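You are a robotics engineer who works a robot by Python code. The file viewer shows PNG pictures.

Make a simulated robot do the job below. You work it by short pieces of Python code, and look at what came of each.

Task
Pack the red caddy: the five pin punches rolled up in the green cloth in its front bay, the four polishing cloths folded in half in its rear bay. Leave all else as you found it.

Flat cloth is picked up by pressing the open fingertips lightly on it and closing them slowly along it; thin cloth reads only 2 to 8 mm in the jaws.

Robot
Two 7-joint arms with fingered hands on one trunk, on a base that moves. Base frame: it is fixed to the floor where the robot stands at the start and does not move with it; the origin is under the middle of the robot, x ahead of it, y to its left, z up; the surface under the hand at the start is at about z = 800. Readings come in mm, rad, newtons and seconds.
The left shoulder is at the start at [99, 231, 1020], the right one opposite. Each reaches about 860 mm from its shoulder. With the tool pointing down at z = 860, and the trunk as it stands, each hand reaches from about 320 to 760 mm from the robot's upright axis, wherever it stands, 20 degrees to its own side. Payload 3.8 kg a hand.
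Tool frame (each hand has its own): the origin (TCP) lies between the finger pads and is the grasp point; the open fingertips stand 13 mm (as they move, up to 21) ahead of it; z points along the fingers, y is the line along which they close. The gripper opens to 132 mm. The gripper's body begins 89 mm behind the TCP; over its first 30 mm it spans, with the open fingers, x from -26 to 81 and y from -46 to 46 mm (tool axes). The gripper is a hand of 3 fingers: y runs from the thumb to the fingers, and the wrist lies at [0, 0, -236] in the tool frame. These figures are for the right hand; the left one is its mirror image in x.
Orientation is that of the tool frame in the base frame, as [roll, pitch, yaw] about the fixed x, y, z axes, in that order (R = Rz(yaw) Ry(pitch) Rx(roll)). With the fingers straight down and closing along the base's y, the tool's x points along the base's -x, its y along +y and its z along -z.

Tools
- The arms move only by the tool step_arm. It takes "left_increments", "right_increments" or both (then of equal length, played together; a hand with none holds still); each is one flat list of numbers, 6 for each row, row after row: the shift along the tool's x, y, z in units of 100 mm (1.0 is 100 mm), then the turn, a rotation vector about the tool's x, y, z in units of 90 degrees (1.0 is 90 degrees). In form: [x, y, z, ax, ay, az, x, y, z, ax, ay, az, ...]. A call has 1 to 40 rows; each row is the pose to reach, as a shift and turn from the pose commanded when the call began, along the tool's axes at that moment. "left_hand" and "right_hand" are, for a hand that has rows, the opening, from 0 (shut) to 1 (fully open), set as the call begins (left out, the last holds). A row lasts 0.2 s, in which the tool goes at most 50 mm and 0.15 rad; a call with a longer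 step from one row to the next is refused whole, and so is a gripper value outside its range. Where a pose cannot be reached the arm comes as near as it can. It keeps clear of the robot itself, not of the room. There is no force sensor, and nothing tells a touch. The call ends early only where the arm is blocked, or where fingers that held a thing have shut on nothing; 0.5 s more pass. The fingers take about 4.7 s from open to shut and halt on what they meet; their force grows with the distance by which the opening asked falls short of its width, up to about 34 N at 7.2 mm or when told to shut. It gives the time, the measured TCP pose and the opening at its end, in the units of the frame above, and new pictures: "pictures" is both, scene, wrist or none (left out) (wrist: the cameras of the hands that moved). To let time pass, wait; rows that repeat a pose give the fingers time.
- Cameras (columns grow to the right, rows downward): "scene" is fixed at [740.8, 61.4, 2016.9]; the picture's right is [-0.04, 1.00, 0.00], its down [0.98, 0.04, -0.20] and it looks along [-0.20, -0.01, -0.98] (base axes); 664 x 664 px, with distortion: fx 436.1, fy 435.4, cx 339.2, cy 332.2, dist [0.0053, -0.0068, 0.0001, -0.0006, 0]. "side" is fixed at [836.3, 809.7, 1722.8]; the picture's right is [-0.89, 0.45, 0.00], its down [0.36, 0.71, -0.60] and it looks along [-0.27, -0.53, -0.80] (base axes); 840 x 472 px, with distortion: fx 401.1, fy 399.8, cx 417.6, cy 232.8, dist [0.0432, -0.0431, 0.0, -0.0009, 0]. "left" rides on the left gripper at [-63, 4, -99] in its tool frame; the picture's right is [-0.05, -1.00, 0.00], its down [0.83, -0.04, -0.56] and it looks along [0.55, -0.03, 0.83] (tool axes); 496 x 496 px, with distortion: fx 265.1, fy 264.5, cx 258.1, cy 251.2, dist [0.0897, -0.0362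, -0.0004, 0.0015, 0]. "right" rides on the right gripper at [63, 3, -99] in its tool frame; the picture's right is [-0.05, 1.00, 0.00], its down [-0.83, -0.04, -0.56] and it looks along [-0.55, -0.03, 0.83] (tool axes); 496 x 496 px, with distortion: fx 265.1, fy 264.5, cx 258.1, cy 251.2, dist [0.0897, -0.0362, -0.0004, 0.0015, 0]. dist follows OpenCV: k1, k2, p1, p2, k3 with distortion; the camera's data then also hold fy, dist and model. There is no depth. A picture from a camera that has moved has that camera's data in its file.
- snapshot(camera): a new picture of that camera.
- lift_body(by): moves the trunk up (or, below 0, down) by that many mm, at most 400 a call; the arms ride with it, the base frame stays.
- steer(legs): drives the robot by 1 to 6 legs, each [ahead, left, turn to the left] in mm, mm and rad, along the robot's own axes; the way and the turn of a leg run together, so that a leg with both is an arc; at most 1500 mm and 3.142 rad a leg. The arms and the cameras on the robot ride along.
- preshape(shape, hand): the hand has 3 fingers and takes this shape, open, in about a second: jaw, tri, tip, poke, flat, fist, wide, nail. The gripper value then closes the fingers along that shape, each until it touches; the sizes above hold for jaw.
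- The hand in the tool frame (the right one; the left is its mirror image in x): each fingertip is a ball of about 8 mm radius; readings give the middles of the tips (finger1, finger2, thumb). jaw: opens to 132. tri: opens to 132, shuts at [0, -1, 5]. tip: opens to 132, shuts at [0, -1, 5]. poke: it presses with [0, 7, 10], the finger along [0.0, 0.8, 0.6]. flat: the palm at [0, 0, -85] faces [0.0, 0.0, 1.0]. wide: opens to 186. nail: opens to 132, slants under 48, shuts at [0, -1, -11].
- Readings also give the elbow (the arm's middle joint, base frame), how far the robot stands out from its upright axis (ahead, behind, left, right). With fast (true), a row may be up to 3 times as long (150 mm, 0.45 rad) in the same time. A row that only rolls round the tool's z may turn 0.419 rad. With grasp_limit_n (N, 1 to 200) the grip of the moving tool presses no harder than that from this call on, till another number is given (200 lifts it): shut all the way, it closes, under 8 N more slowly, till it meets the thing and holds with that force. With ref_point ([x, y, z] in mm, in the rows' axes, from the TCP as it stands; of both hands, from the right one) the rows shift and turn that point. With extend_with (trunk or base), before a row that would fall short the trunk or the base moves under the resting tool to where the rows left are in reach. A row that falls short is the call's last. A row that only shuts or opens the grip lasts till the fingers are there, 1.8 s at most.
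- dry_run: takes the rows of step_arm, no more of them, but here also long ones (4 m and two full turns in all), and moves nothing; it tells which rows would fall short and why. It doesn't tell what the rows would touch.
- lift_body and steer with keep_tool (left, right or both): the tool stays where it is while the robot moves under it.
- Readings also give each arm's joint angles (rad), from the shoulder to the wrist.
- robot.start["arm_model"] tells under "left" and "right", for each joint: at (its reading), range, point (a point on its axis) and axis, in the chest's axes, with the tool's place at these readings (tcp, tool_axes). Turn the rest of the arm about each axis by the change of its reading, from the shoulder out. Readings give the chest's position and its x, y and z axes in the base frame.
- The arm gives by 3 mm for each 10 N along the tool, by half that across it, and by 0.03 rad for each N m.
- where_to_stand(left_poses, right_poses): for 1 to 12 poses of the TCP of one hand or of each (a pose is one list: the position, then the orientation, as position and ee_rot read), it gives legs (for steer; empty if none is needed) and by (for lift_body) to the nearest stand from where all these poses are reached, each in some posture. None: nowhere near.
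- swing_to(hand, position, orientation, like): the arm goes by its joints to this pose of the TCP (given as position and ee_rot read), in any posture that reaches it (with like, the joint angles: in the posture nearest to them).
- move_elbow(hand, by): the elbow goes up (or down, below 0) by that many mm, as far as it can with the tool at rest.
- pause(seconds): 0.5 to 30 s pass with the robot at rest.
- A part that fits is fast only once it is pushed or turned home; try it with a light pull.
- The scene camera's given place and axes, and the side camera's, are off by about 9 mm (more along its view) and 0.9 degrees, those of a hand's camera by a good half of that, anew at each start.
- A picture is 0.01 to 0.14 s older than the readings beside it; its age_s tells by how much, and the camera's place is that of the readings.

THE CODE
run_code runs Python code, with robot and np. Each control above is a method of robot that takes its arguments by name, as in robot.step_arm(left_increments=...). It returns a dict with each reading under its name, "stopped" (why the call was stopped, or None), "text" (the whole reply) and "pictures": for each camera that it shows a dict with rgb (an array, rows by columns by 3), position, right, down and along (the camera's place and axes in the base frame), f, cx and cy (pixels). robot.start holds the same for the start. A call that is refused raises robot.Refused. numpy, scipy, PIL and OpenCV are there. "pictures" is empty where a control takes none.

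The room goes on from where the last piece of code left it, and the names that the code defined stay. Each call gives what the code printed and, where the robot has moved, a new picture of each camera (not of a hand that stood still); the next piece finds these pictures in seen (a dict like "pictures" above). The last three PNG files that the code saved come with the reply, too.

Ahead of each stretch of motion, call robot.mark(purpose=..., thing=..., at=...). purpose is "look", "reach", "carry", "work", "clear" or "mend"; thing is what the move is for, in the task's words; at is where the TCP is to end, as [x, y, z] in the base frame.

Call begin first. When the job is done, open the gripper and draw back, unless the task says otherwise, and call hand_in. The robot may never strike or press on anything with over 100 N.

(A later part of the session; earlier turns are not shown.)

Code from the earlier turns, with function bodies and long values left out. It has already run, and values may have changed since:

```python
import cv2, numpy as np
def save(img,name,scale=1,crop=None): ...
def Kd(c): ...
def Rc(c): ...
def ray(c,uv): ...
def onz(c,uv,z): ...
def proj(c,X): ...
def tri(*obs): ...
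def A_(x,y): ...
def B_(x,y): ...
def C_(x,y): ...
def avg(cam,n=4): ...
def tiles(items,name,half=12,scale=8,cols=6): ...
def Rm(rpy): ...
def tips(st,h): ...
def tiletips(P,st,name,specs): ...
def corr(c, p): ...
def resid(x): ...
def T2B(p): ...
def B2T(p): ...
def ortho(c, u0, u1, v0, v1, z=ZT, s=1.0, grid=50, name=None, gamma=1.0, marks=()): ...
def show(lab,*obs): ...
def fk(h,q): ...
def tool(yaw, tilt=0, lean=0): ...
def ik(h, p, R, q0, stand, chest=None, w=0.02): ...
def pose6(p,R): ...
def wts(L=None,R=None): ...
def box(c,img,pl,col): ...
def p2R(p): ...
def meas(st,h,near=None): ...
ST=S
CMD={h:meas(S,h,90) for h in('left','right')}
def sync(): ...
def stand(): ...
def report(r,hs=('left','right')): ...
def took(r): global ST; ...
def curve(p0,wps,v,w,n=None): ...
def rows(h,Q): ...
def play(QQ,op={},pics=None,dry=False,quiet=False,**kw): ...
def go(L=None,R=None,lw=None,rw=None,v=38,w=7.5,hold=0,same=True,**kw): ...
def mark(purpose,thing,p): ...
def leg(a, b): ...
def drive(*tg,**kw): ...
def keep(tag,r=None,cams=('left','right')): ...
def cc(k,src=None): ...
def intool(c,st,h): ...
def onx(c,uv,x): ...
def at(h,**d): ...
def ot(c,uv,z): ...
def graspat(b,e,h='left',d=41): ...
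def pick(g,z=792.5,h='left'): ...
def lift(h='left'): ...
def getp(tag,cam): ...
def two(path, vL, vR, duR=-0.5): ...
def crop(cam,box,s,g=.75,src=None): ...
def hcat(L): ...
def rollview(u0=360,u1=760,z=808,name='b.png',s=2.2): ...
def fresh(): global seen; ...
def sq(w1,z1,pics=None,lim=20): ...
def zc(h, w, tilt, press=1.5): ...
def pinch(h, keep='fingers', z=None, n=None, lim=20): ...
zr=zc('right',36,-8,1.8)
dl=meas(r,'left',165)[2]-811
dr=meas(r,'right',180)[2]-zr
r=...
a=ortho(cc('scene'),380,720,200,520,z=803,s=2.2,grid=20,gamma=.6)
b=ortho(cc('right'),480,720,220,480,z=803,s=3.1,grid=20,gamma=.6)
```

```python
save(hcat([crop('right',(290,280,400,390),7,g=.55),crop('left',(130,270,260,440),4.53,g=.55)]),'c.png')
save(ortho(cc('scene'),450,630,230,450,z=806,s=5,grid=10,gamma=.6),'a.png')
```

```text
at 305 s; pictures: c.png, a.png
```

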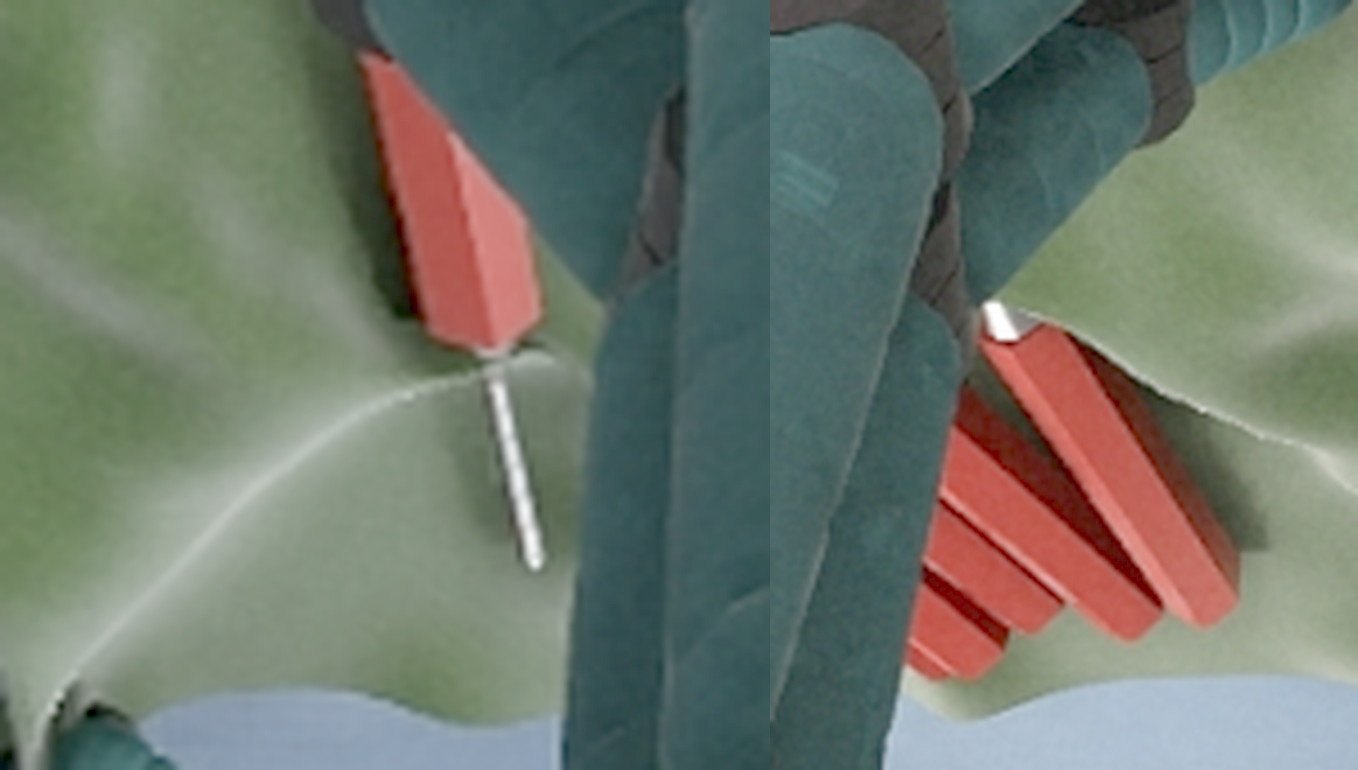

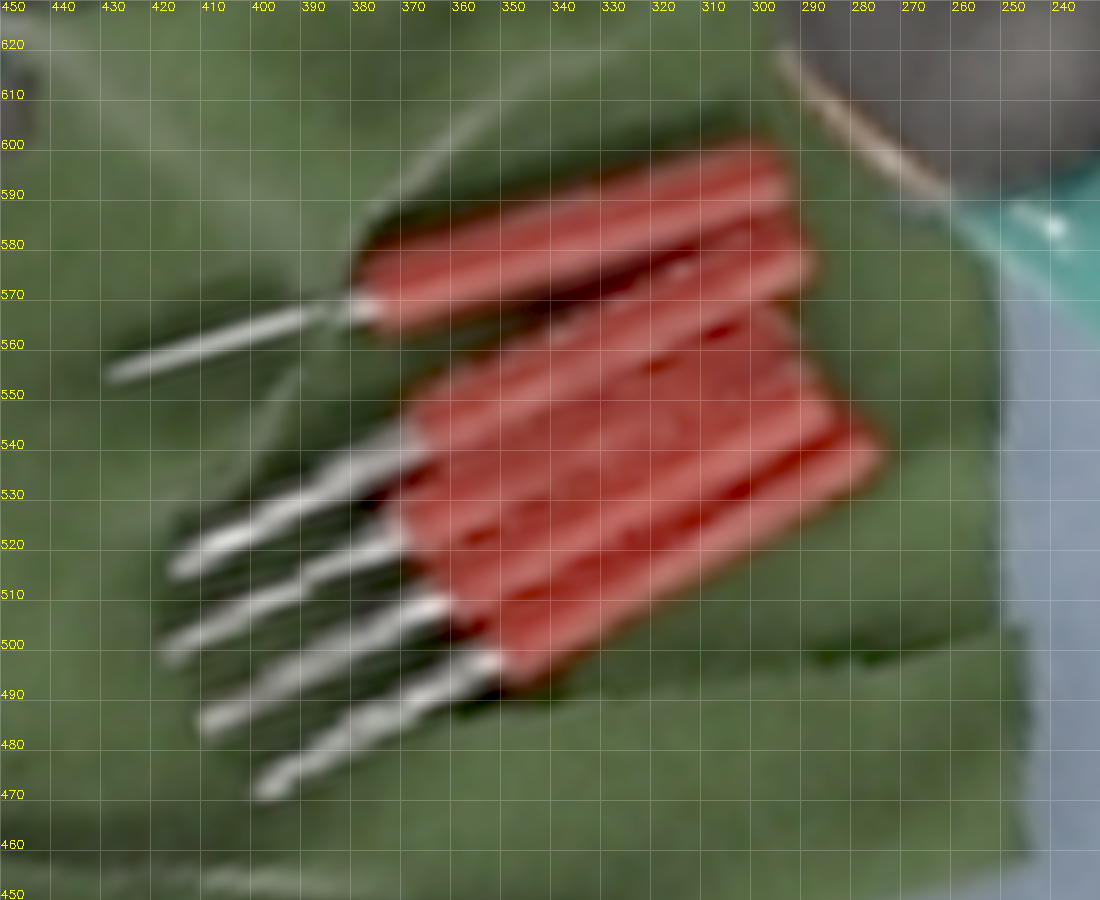

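```python
mark('reach','the green cloth\'s flap',(652,263,813))
r=go(R=[(652,263,832,183),(652,263,813,183)],rw=33,v=16)
dr=meas(r,'right',183)[2]-813
if 0.5<dr<5:
    r=play({'right':pinch('right',keep=None,z=812.8)},{'right':0},grasp_limit_n=25)
    mark('work','the green cloth\'s flap',(575,360,866))
    r=go(L=[(595,462,845,182),(568,461,868,190),(548,460,868,194)],R=[(634,263,840,187),(608,263,865,192),(592,262,866,194)],v=11,w=5,pics='wrist')
fresh()
a=ortho(cc('scene'),400,680,200,520,z=812,s=2.4,grid=20,gamma=.6)
save(hcat([a,crop('right',(200,130,496,440),2.17,g=.6)]),'b.png')
save(crop('left',(0,130,330,460),2.4,g=.6),'a.png')
```

```text
t 306.2 stopped None
  right [651.7 262.8 814.6 183.    0.1   0.2] off [-0.3 -0.2  1.6  0.   0.1  0.2] w 33.2 tips [[12.0, 24.1, 5.2], [-11.8, 24.3, 5.2], [0.0, -24.8, 4.3]]
t 310.0 stopped None
  right [651.5 263.4 814.4 183.1   0.1   0.3] off [-0.5  0.4  1.6  0.1  0.1  0.3] w 0.0 tips [[12.2, 6.5, 4.6], [-11.7, 7.3, 4.9], [0.4, -4.5, 4.2]]
t 312.6 stopped None
  left [546.6 460.1 867.2 194.    0.1  -0.1] off [-1.4  0.1 -0.8  0.   0.1 -0.1] w 0.0 tips [[-11.9, 2.8, 5.7], [12.4, 4.0, 4.8], [0.6, -4.4, 4.4]]
  right [592.2 262.1 865.7 194.1   0.3   0. ] off [ 0.2  0.1 -0.3  0.1  0.3  0. ] w 0.0 tips [[12.2, 6.5, 4.6], [-11.7, 7.3, 4.9], [0.0, -2.9, 2.2]]
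at 313 s; pictures: scene, right, left, side, b.png, a.png
```

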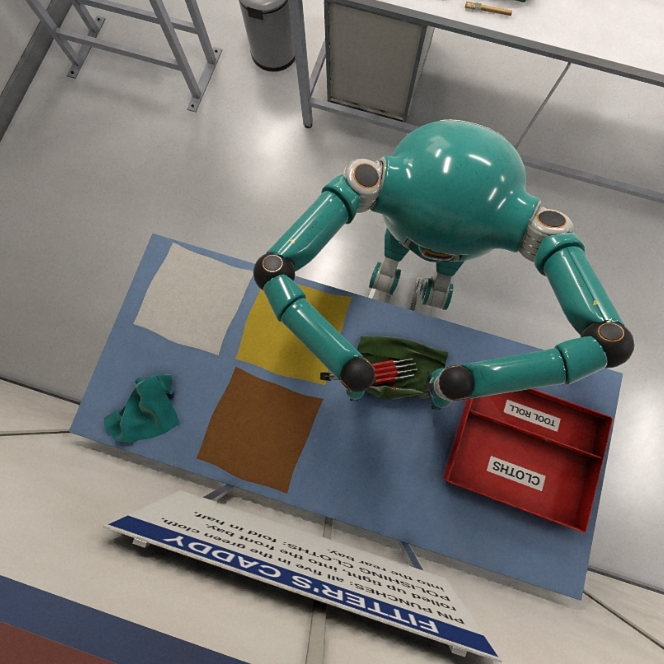

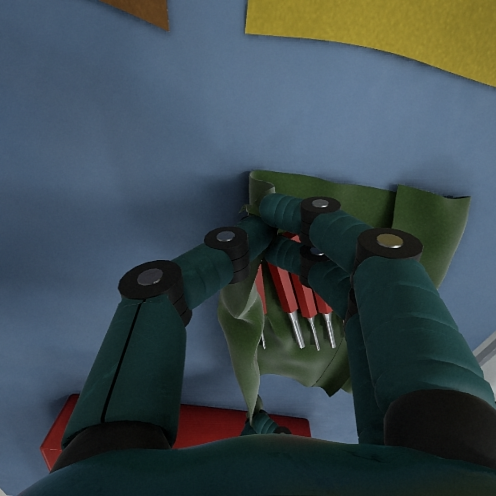

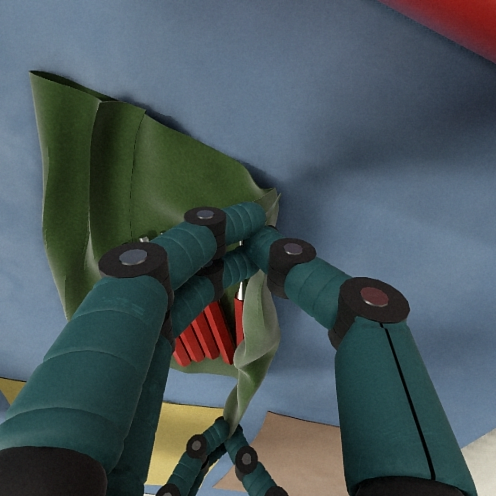

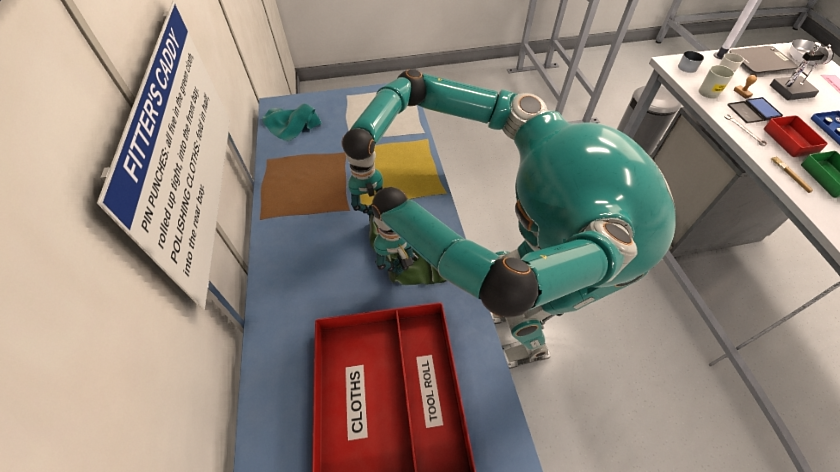

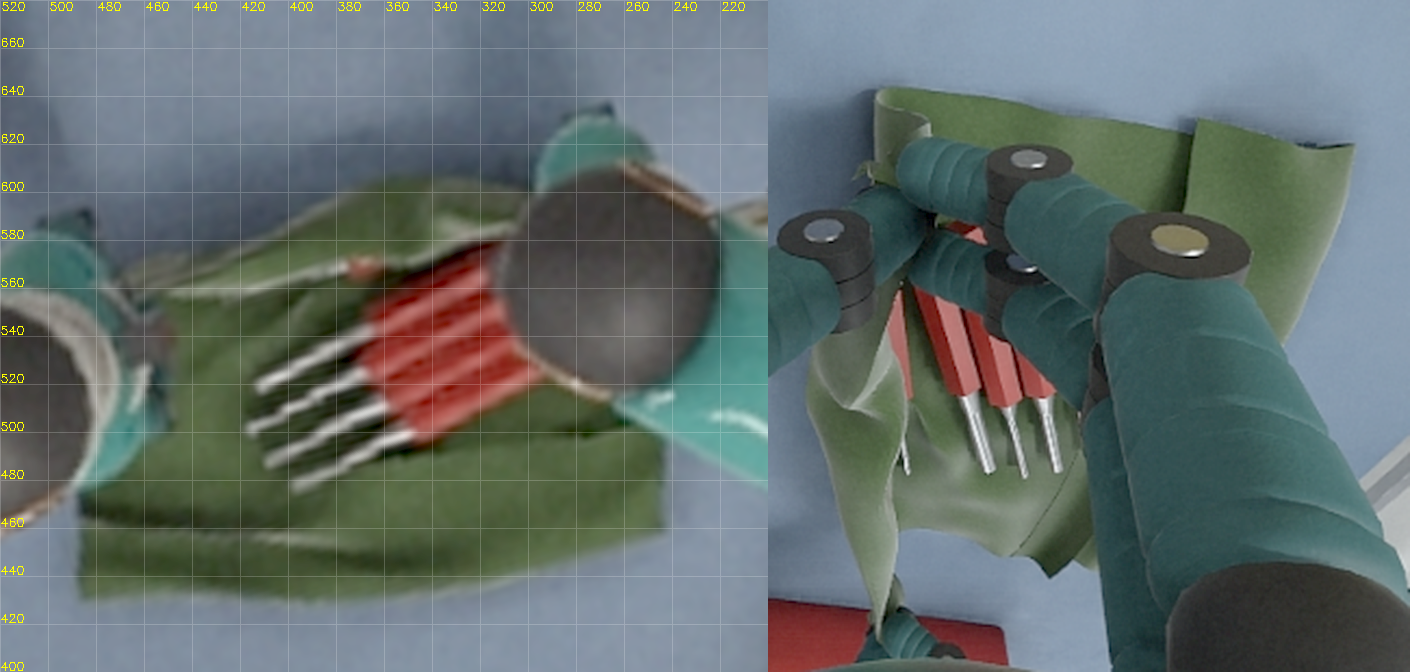

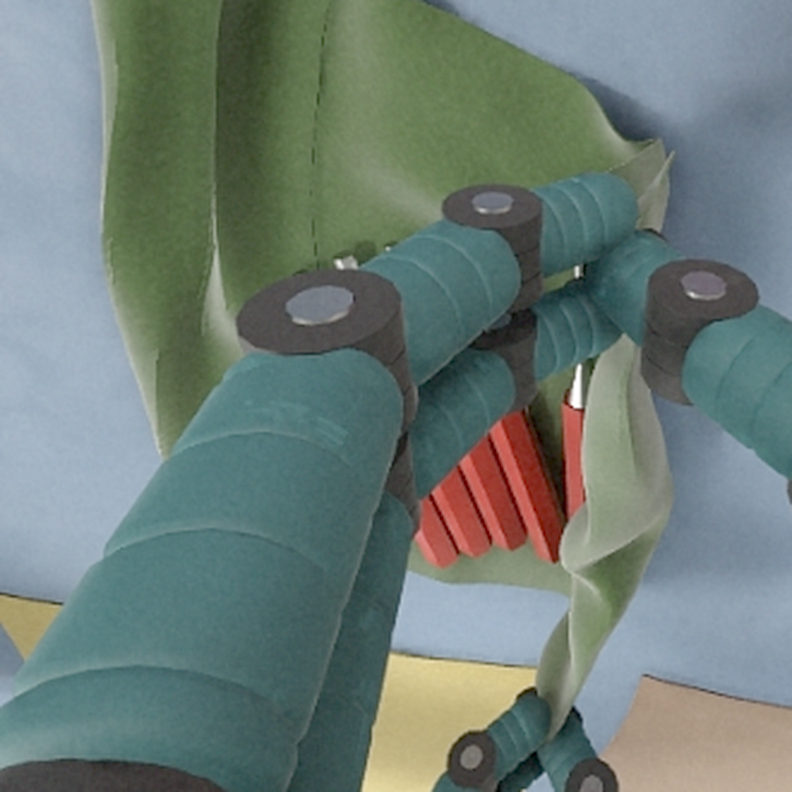

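```python
mark('work','the green cloth\'s flap',(512,358,832))
r=go(L=[(515,459,860,195),(484,456,832,196)],R=[(568,261,857,195),(542,260,833,196)],v=11,w=5,pics='wrist')
fresh()
a=ortho(cc('scene'),400,680,200,520,z=812,s=2.4,grid=20,gamma=.6)
save(hcat([a,crop('right',(130,130,426,440),2.17,g=.6)]),'b.png')
save(crop('left',(100,130,430,460),2.4,g=.6),'a.png')
```

```text
t 315.0 stopped None
  left [482.8 456.  831.9 195.8  -0.    0. ] off [-1.2  0.  -0.1 -0.2 -0.   0. ] w 0.0 tips [[-11.9, 2.8, 5.7], [12.4, 4.0, 4.8], [0.6, -4.4, 4.4]]
  right [542.5 259.9 833.2 196.2   0.   -0. ] off [ 0.5 -0.1  0.2  0.2  0.  -0. ] w 0.0 tips [[12.2, 6.5, 4.6], [-11.7, 7.3, 4.9], [0.0, -2.9, 2.2]]
at 315 s; pictures: scene, right, left, side, b.png, a.png
```

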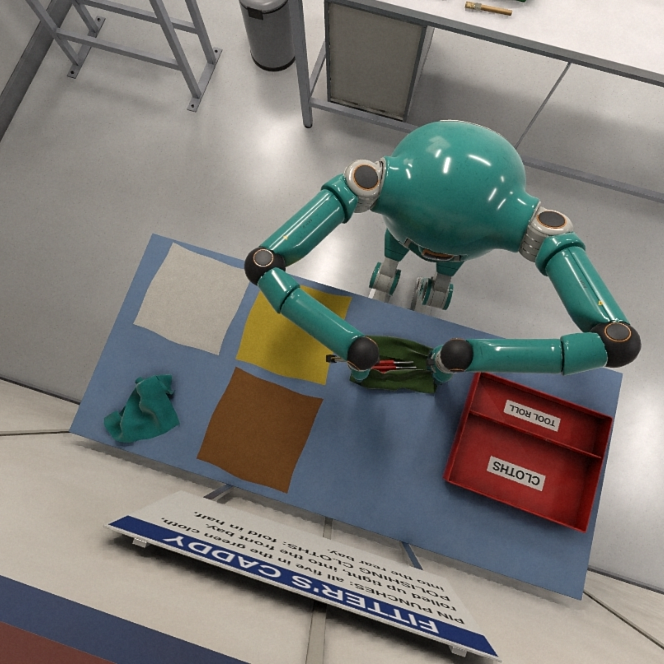

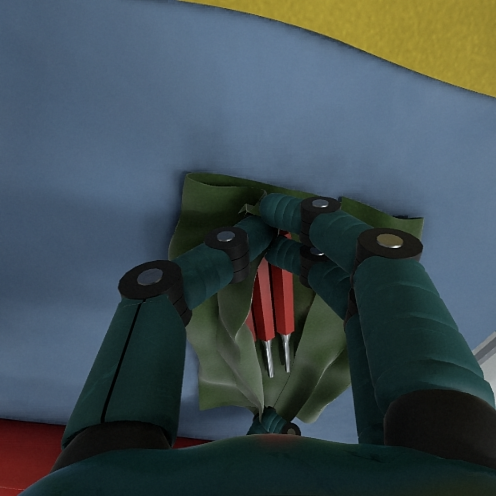

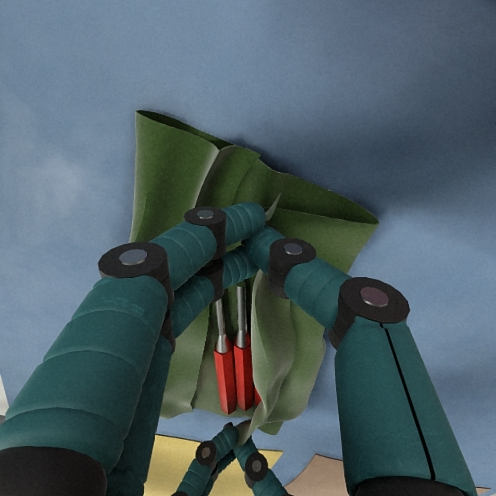

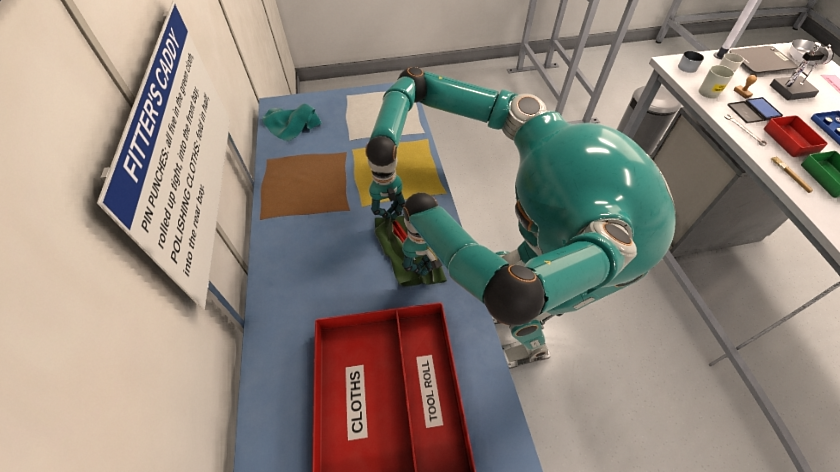

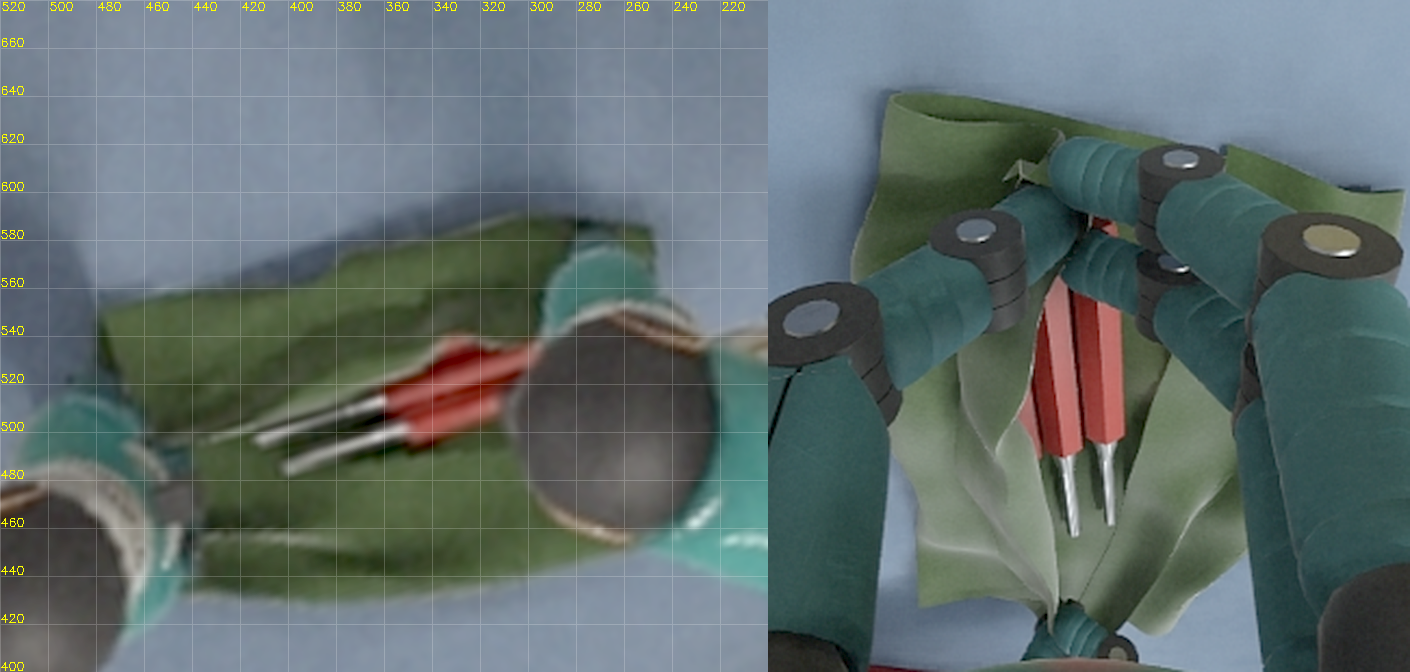

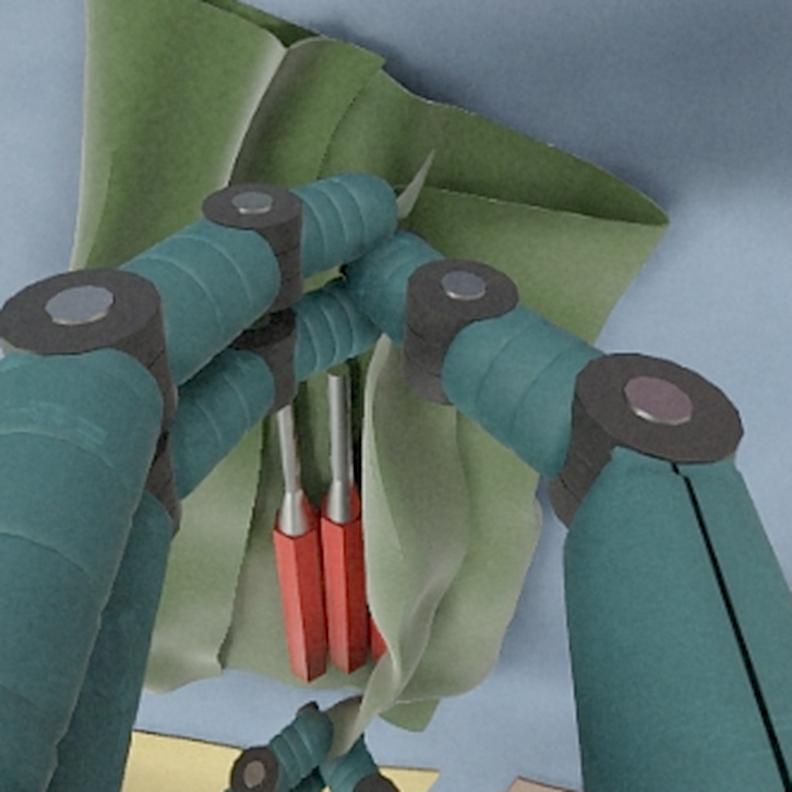

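```python
print(CMD)
fresh()
a=ortho(cc('right'),450,620,230,480,z=812,s=3.2,grid=20,gamma=.6); b=ortho(cc('left'),450,620,240,490,z=810,s=3.2,grid=20,gamma=.6)
save(hcat([a,b]),'b.png')
cl,cr=cc('left'),cc('right')
for a_,b_ in [((219,352),(286,335)),((242,346),(269,340))]:
    t,e=tri((cl,a_),(cr,b_)); print(B2T(t).round(1),e)
save(hcat([crop('left',(195,270,335,430),4.6,g=.55),crop('right',(190,220,350,380),4.6,g=.55)]),'c.png')
```

```text
{'left': array([484., 456., 832., 196.,   0.,   0.]), 'right': array([542., 260., 833., 196.,   0.,   0.])}
[496.7 350.5 809. ] [4.6 4.6]
[509.1 359.8 808.1] [2.7 2.7]
at 315 s; pictures: b.png, c.png
```

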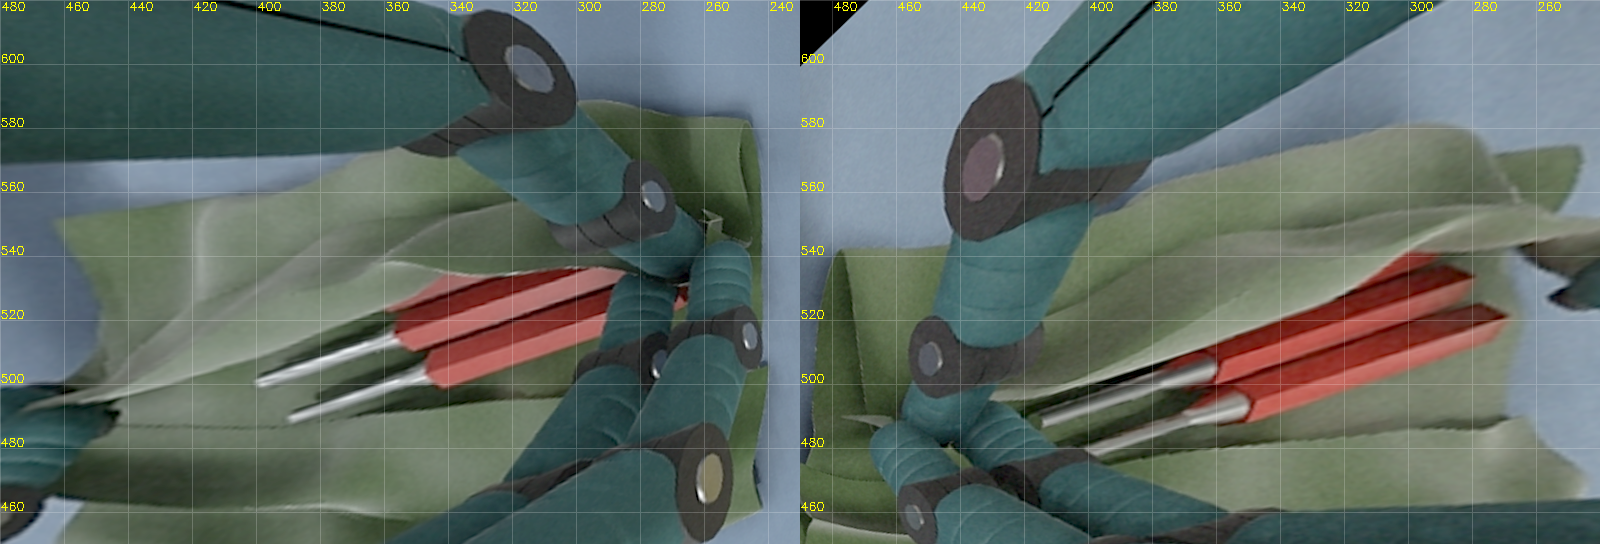

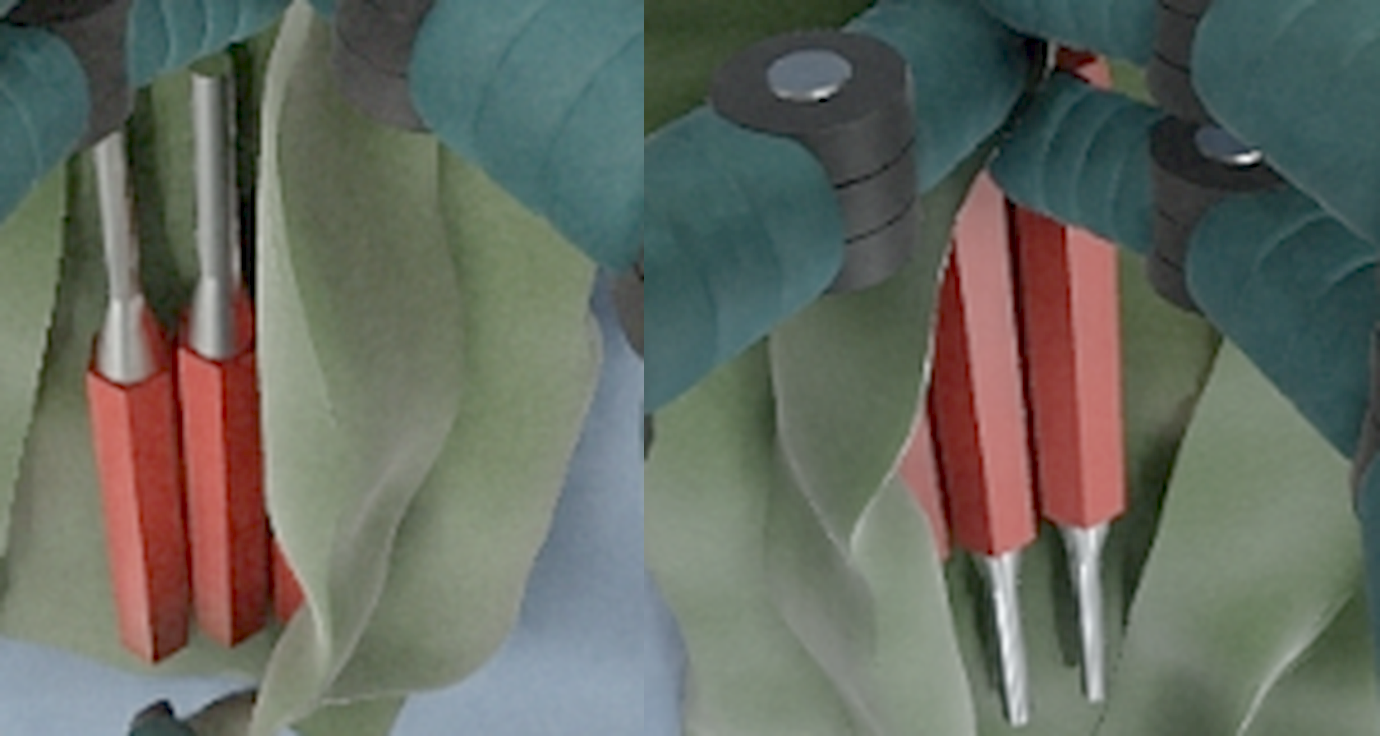

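```python
mark('work','the green cloth\'s flap',(530,358,903))
r=go(L=[(510,456,858,196),(526,455,880,196),(505,455,903,196)],R=[(570,261,857,196),(586,262,878,196),(563,262,903,196)],v=10,w=5,pics='wrist')
fresh()
a=ortho(cc('scene'),420,640,220,500,z=812,s=3,grid=20,gamma=.6)
save(hcat([a,crop('right',(200,150,400,370),3,g=.55)]),'b.png')
save(crop('left',(130,170,330,430),3,g=.55),'a.png')
```

```text
t 318.1 stopped None
  left [504.2 455.3 902.5 196.    0.   -0. ] off [-0.8  0.3 -0.5  0.   0.  -0. ] w 0.0 tips [[-11.9, 2.8, 5.7], [12.4, 4.0, 4.8], [0.6, -4.4, 4.4]]
  right [563.1 261.5 902.7 196.    0.   -0. ] off [ 0.1 -0.5 -0.3  0.   0.  -0. ] w 0.0 tips [[12.2, 6.5, 4.6], [-11.7, 7.3, 4.9], [0.0, -2.9, 2.2]]
at 319 s; pictures: scene, right, left, side, b.png, a.png
```

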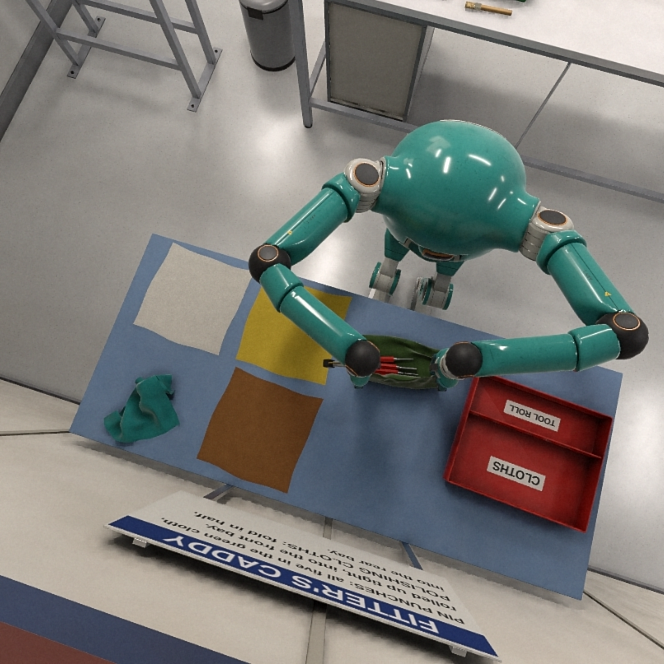

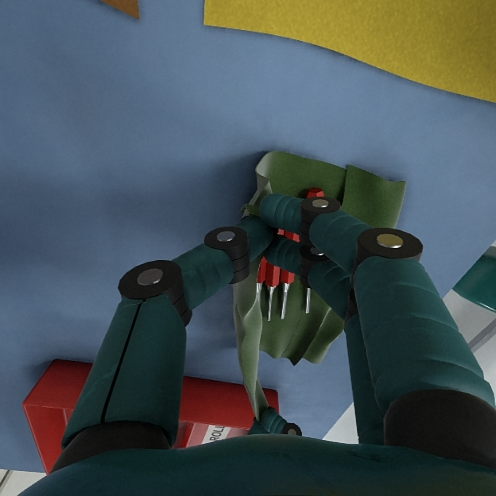

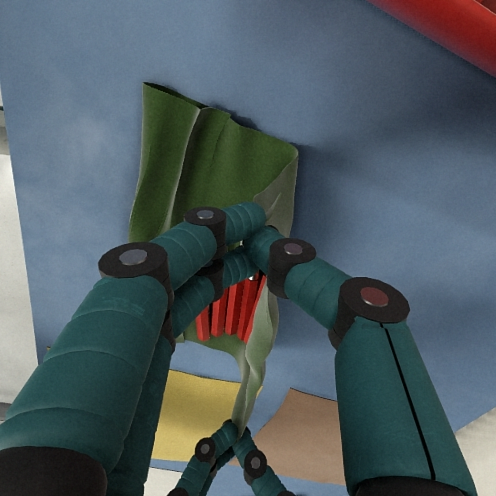

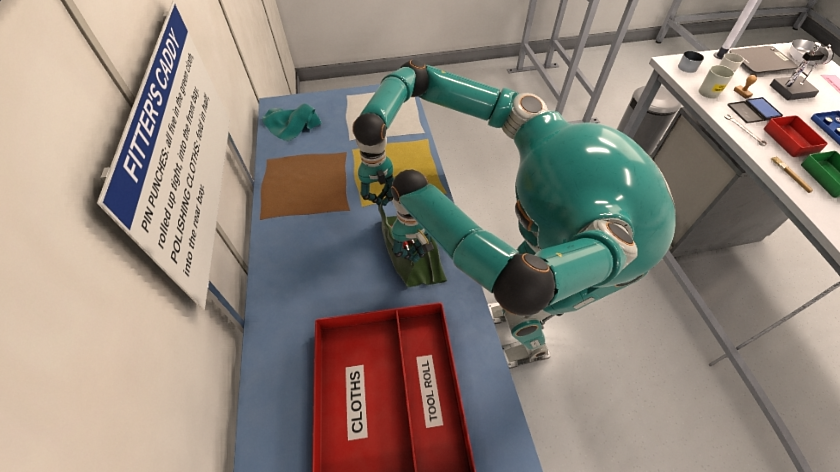

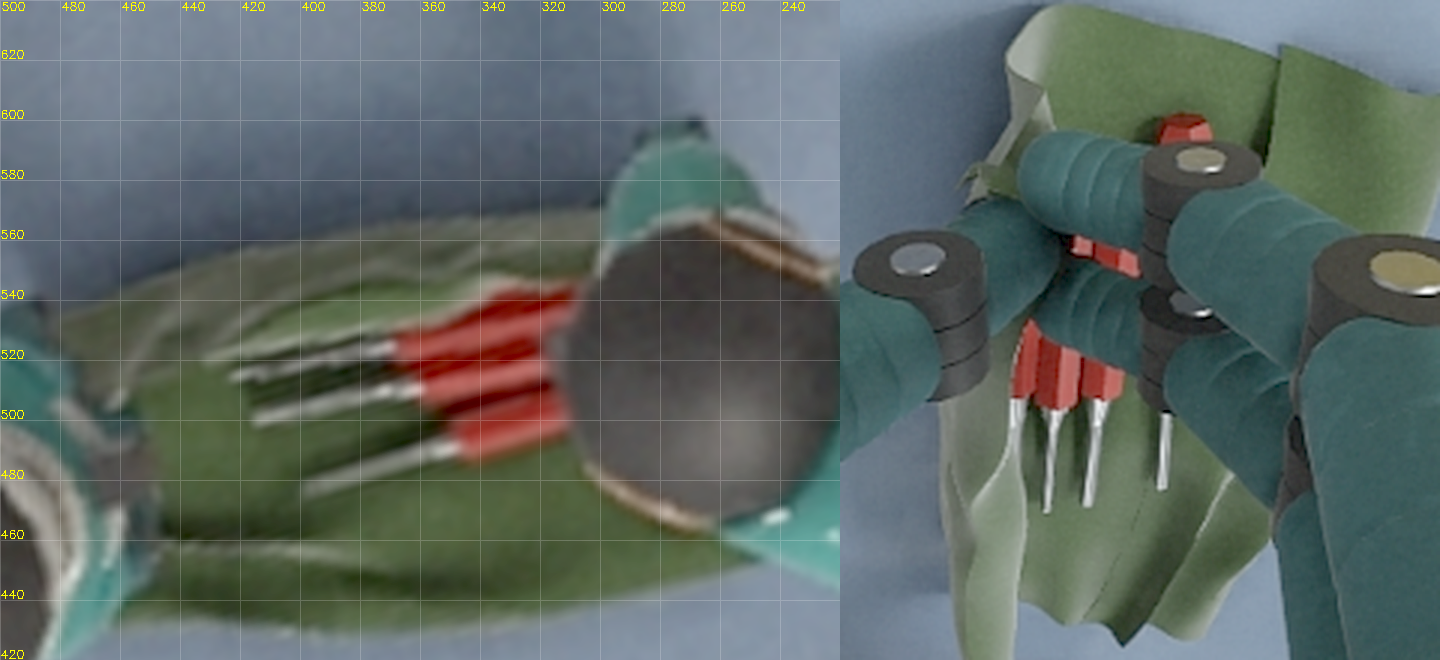

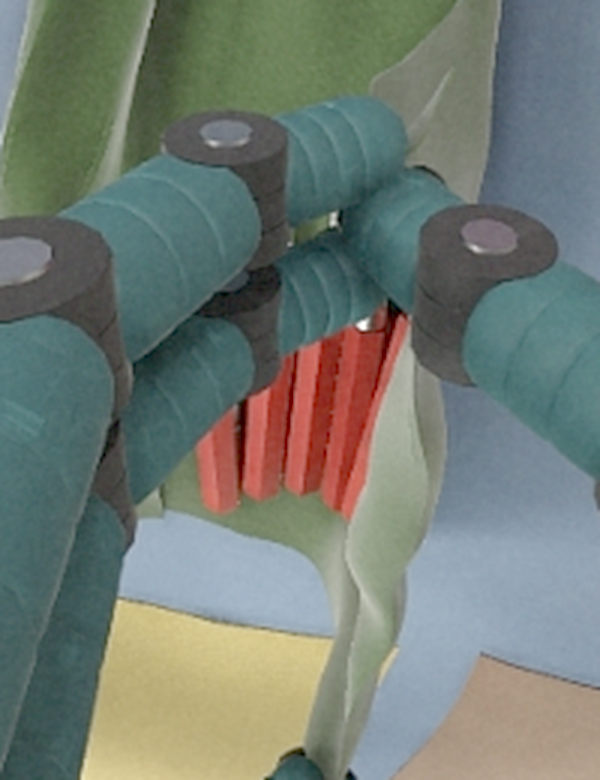

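```python
mark('work','the green cloth\'s flap',(495,358,895))
r=go(L=[(488,455,903,196),(466,455,895,196)],R=[(546,262,904,196),(522,262,896,196)],v=9,w=5,pics='wrist')
fresh()
a=ortho(cc('scene'),420,640,220,500,z=812,s=3,grid=20,gamma=.6)
save(hcat([a,crop('right',(170,150,370,370),3,g=.55)]),'b.png')
save(hcat([crop('left',(170,190,370,430),3,g=.55),crop('side',(360,200,460,300),7.2,g=.6)]),'a.png')
```

```text
t 321.7 stopped None
  left [464.8 455.5 894.1 196.2   0.1   0.1] off [-1.2  0.5 -0.9  0.2  0.1  0.1] w 0.0 tips [[-11.9, 2.8, 5.7], [12.4, 4.0, 4.8], [0.6, -4.4, 4.4]]
  right [522.3 261.8 895.5 196.    0.   -0. ] off [ 0.3 -0.2 -0.5  0.   0.  -0. ] w 0.0 tips [[12.2, 6.5, 4.6], [-11.7, 7.3, 4.9], [0.0, -2.9, 2.2]]
at 323 s; pictures: scene, right, left, side, b.png, a.png
```

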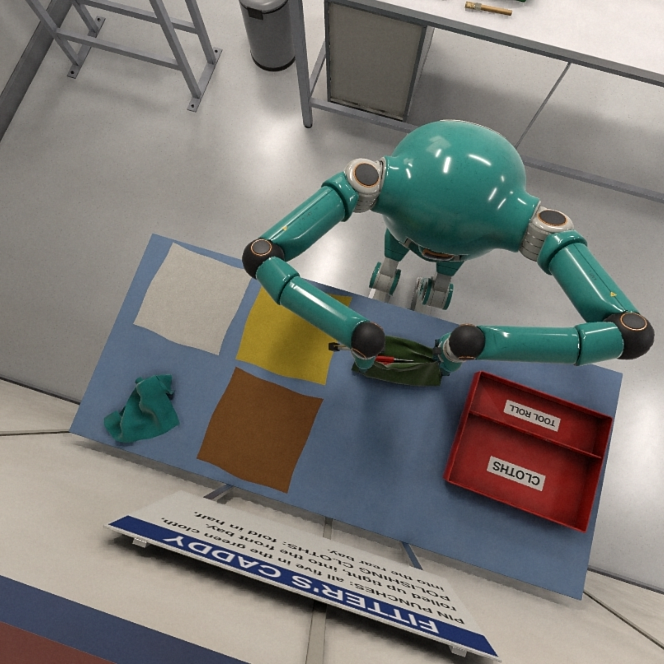

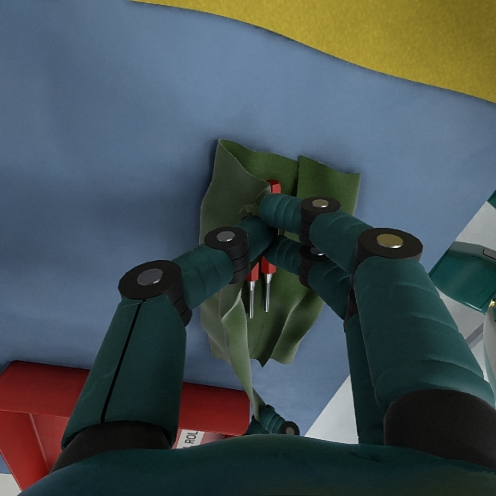

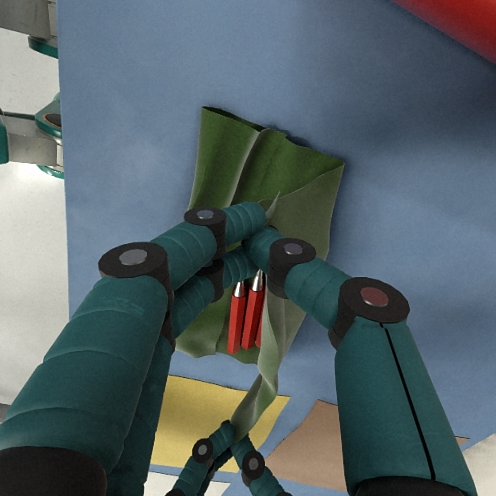

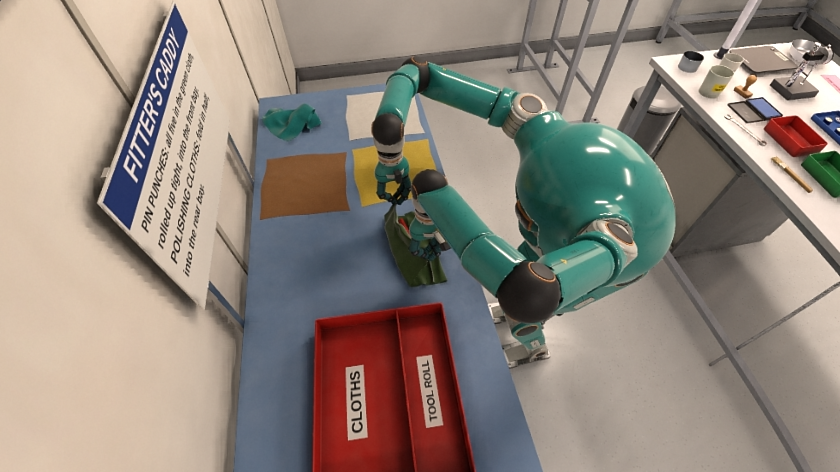

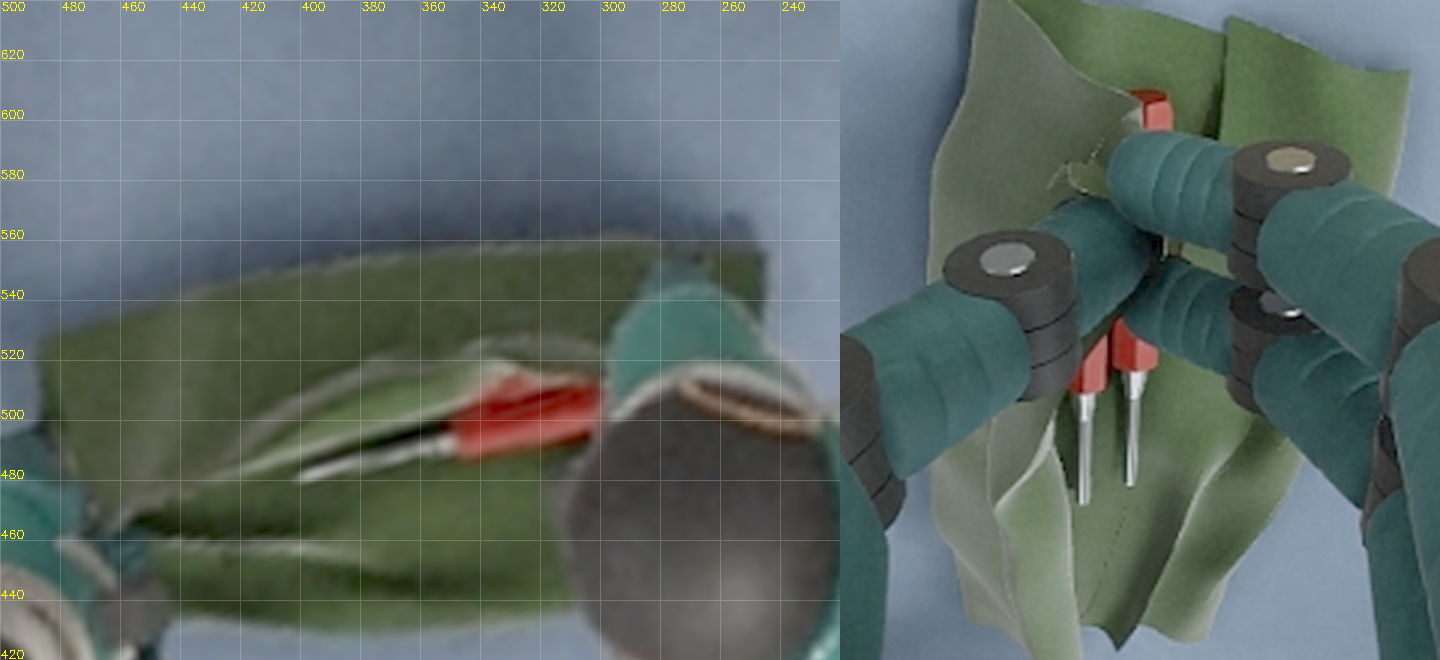

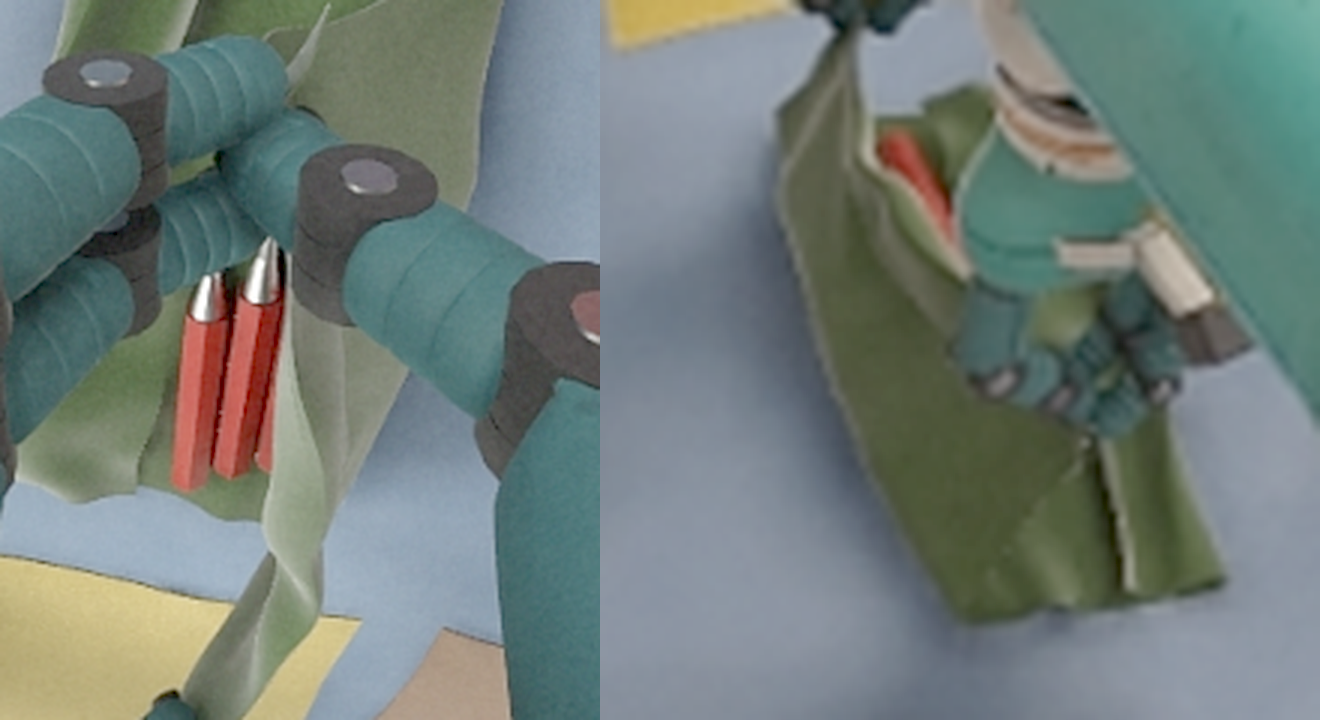

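```python
save(hcat([crop('left',(190,95,310,175),7,g=.5),crop('right',(270,140,380,220),7,g=.5)]),'c.png')
save(hcat([crop('left',(165,290,265,375),7,g=.5),crop('right',(225,290,335,375),7,g=.5)]),'a.png')
```

```text
at 323 s; pictures: c.png, a.png
```

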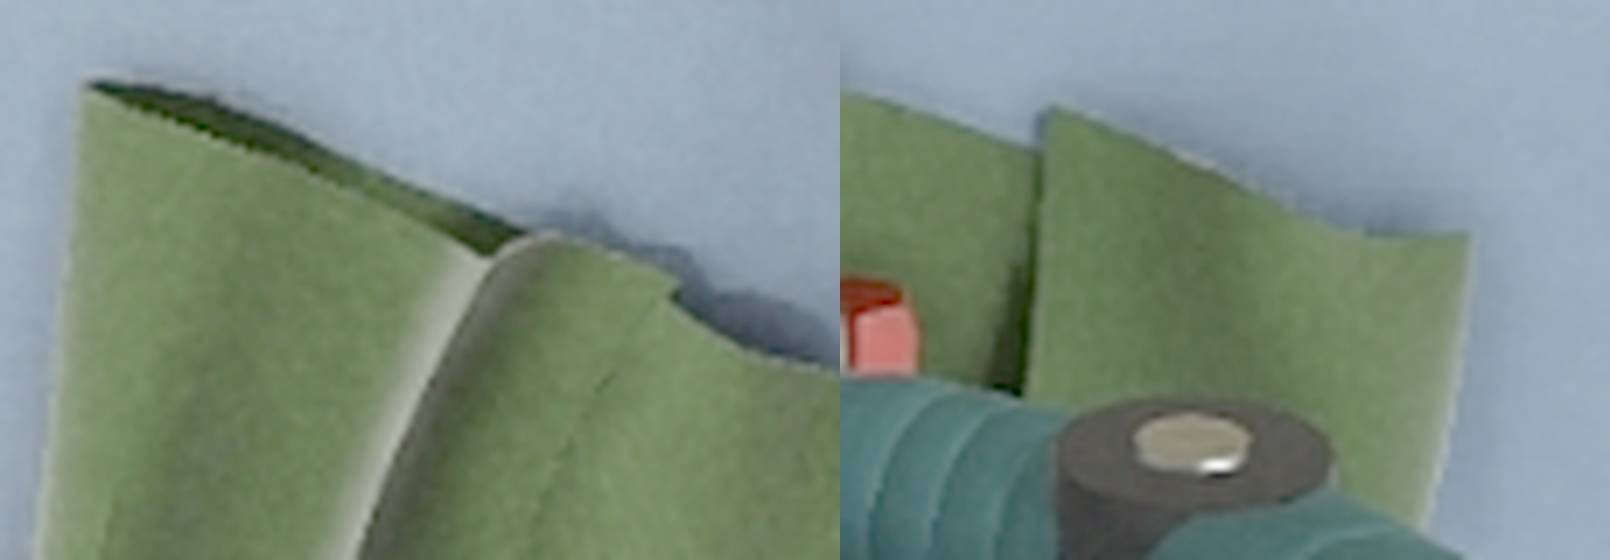

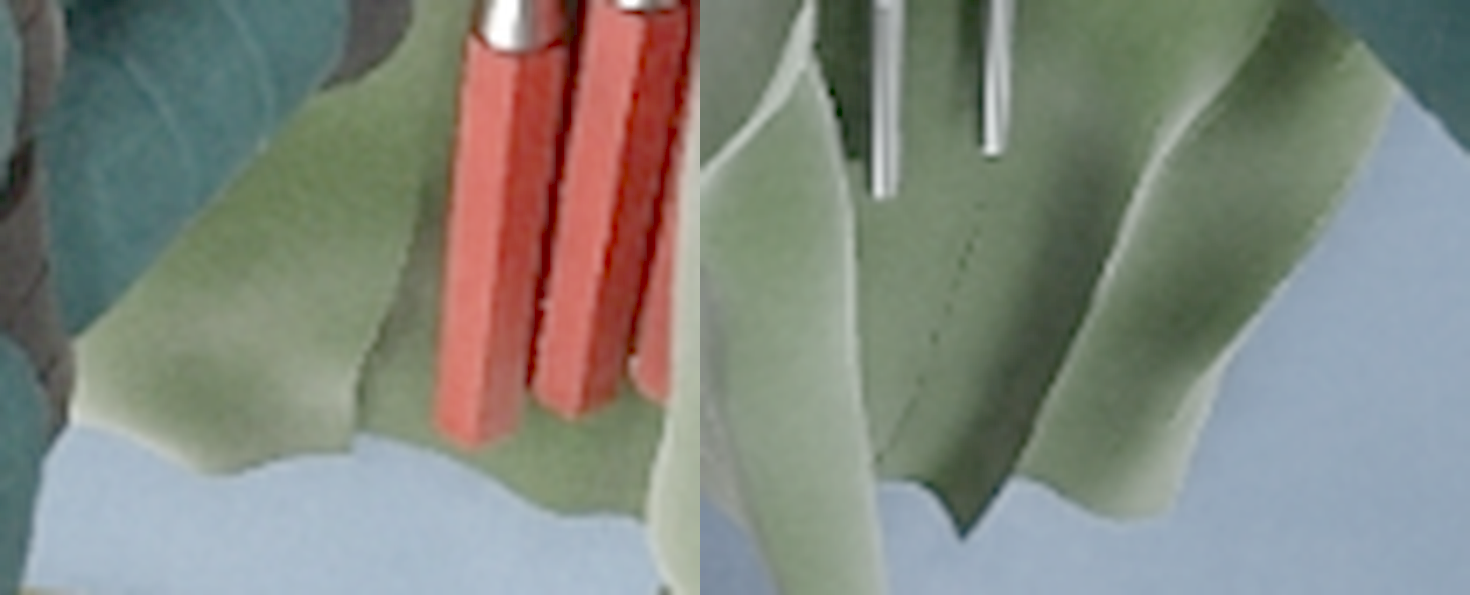

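```python
mark('work','the green cloth\'s flap',(480,352,828))
r=go(L=[(448,454,876,196),(437,450,848,196),(456,442,827,196)],R=[(503,262,877,196),(491,262,848,196),(505,264,829,196)],v=12,w=5,quiet=True)
mark('clear','the green cloth\'s flap',(470,360,868))
r=go(L=[(456,442,827,196),(456,442,831,196),(455,448,856,194,3),(460,474,868,184,10)],R=[(505,264,829,196),(505,264,833,196),(500,260,858,194,3),(478,256,868,186,10)],lw=22,rw=22,v=14,w=5,pics='wrist')
fresh()
a=ortho(cc('right'),400,600,220,500,z=806,s=2.8,grid=20,gamma=.6); b=ortho(cc('left'),400,600,240,520,z=804,s=2.8,grid=20,gamma=.6)
save(hcat([b,a]),'b.png')
save(ortho(cc('scene'),400,620,220,520,z=810,s=3,grid=20,gamma=.6),'a.png')
```

```text
t 327.8 stopped None
  left [458.7 473.9 867.5 184.   10.1  -0. ] off [-1.3 -0.1 -0.5  0.   0.1 -0. ] w 23.2 tips [[-11.9, 18.7, 4.7], [12.2, 19.9, 5.3], [0.3, -21.1, 4.0]]
  right [477.9 256.  867.9 185.8  10.    0.2] off [-0.1 -0.  -0.1 -0.2 -0.   0.2] w 23.2 tips [[12.0, 19.3, 5.4], [-12.2, 18.9, 4.9], [-0.1, -19.6, 3.9]]
at 328 s; pictures: scene, right, left, side, b.png, a.png
```

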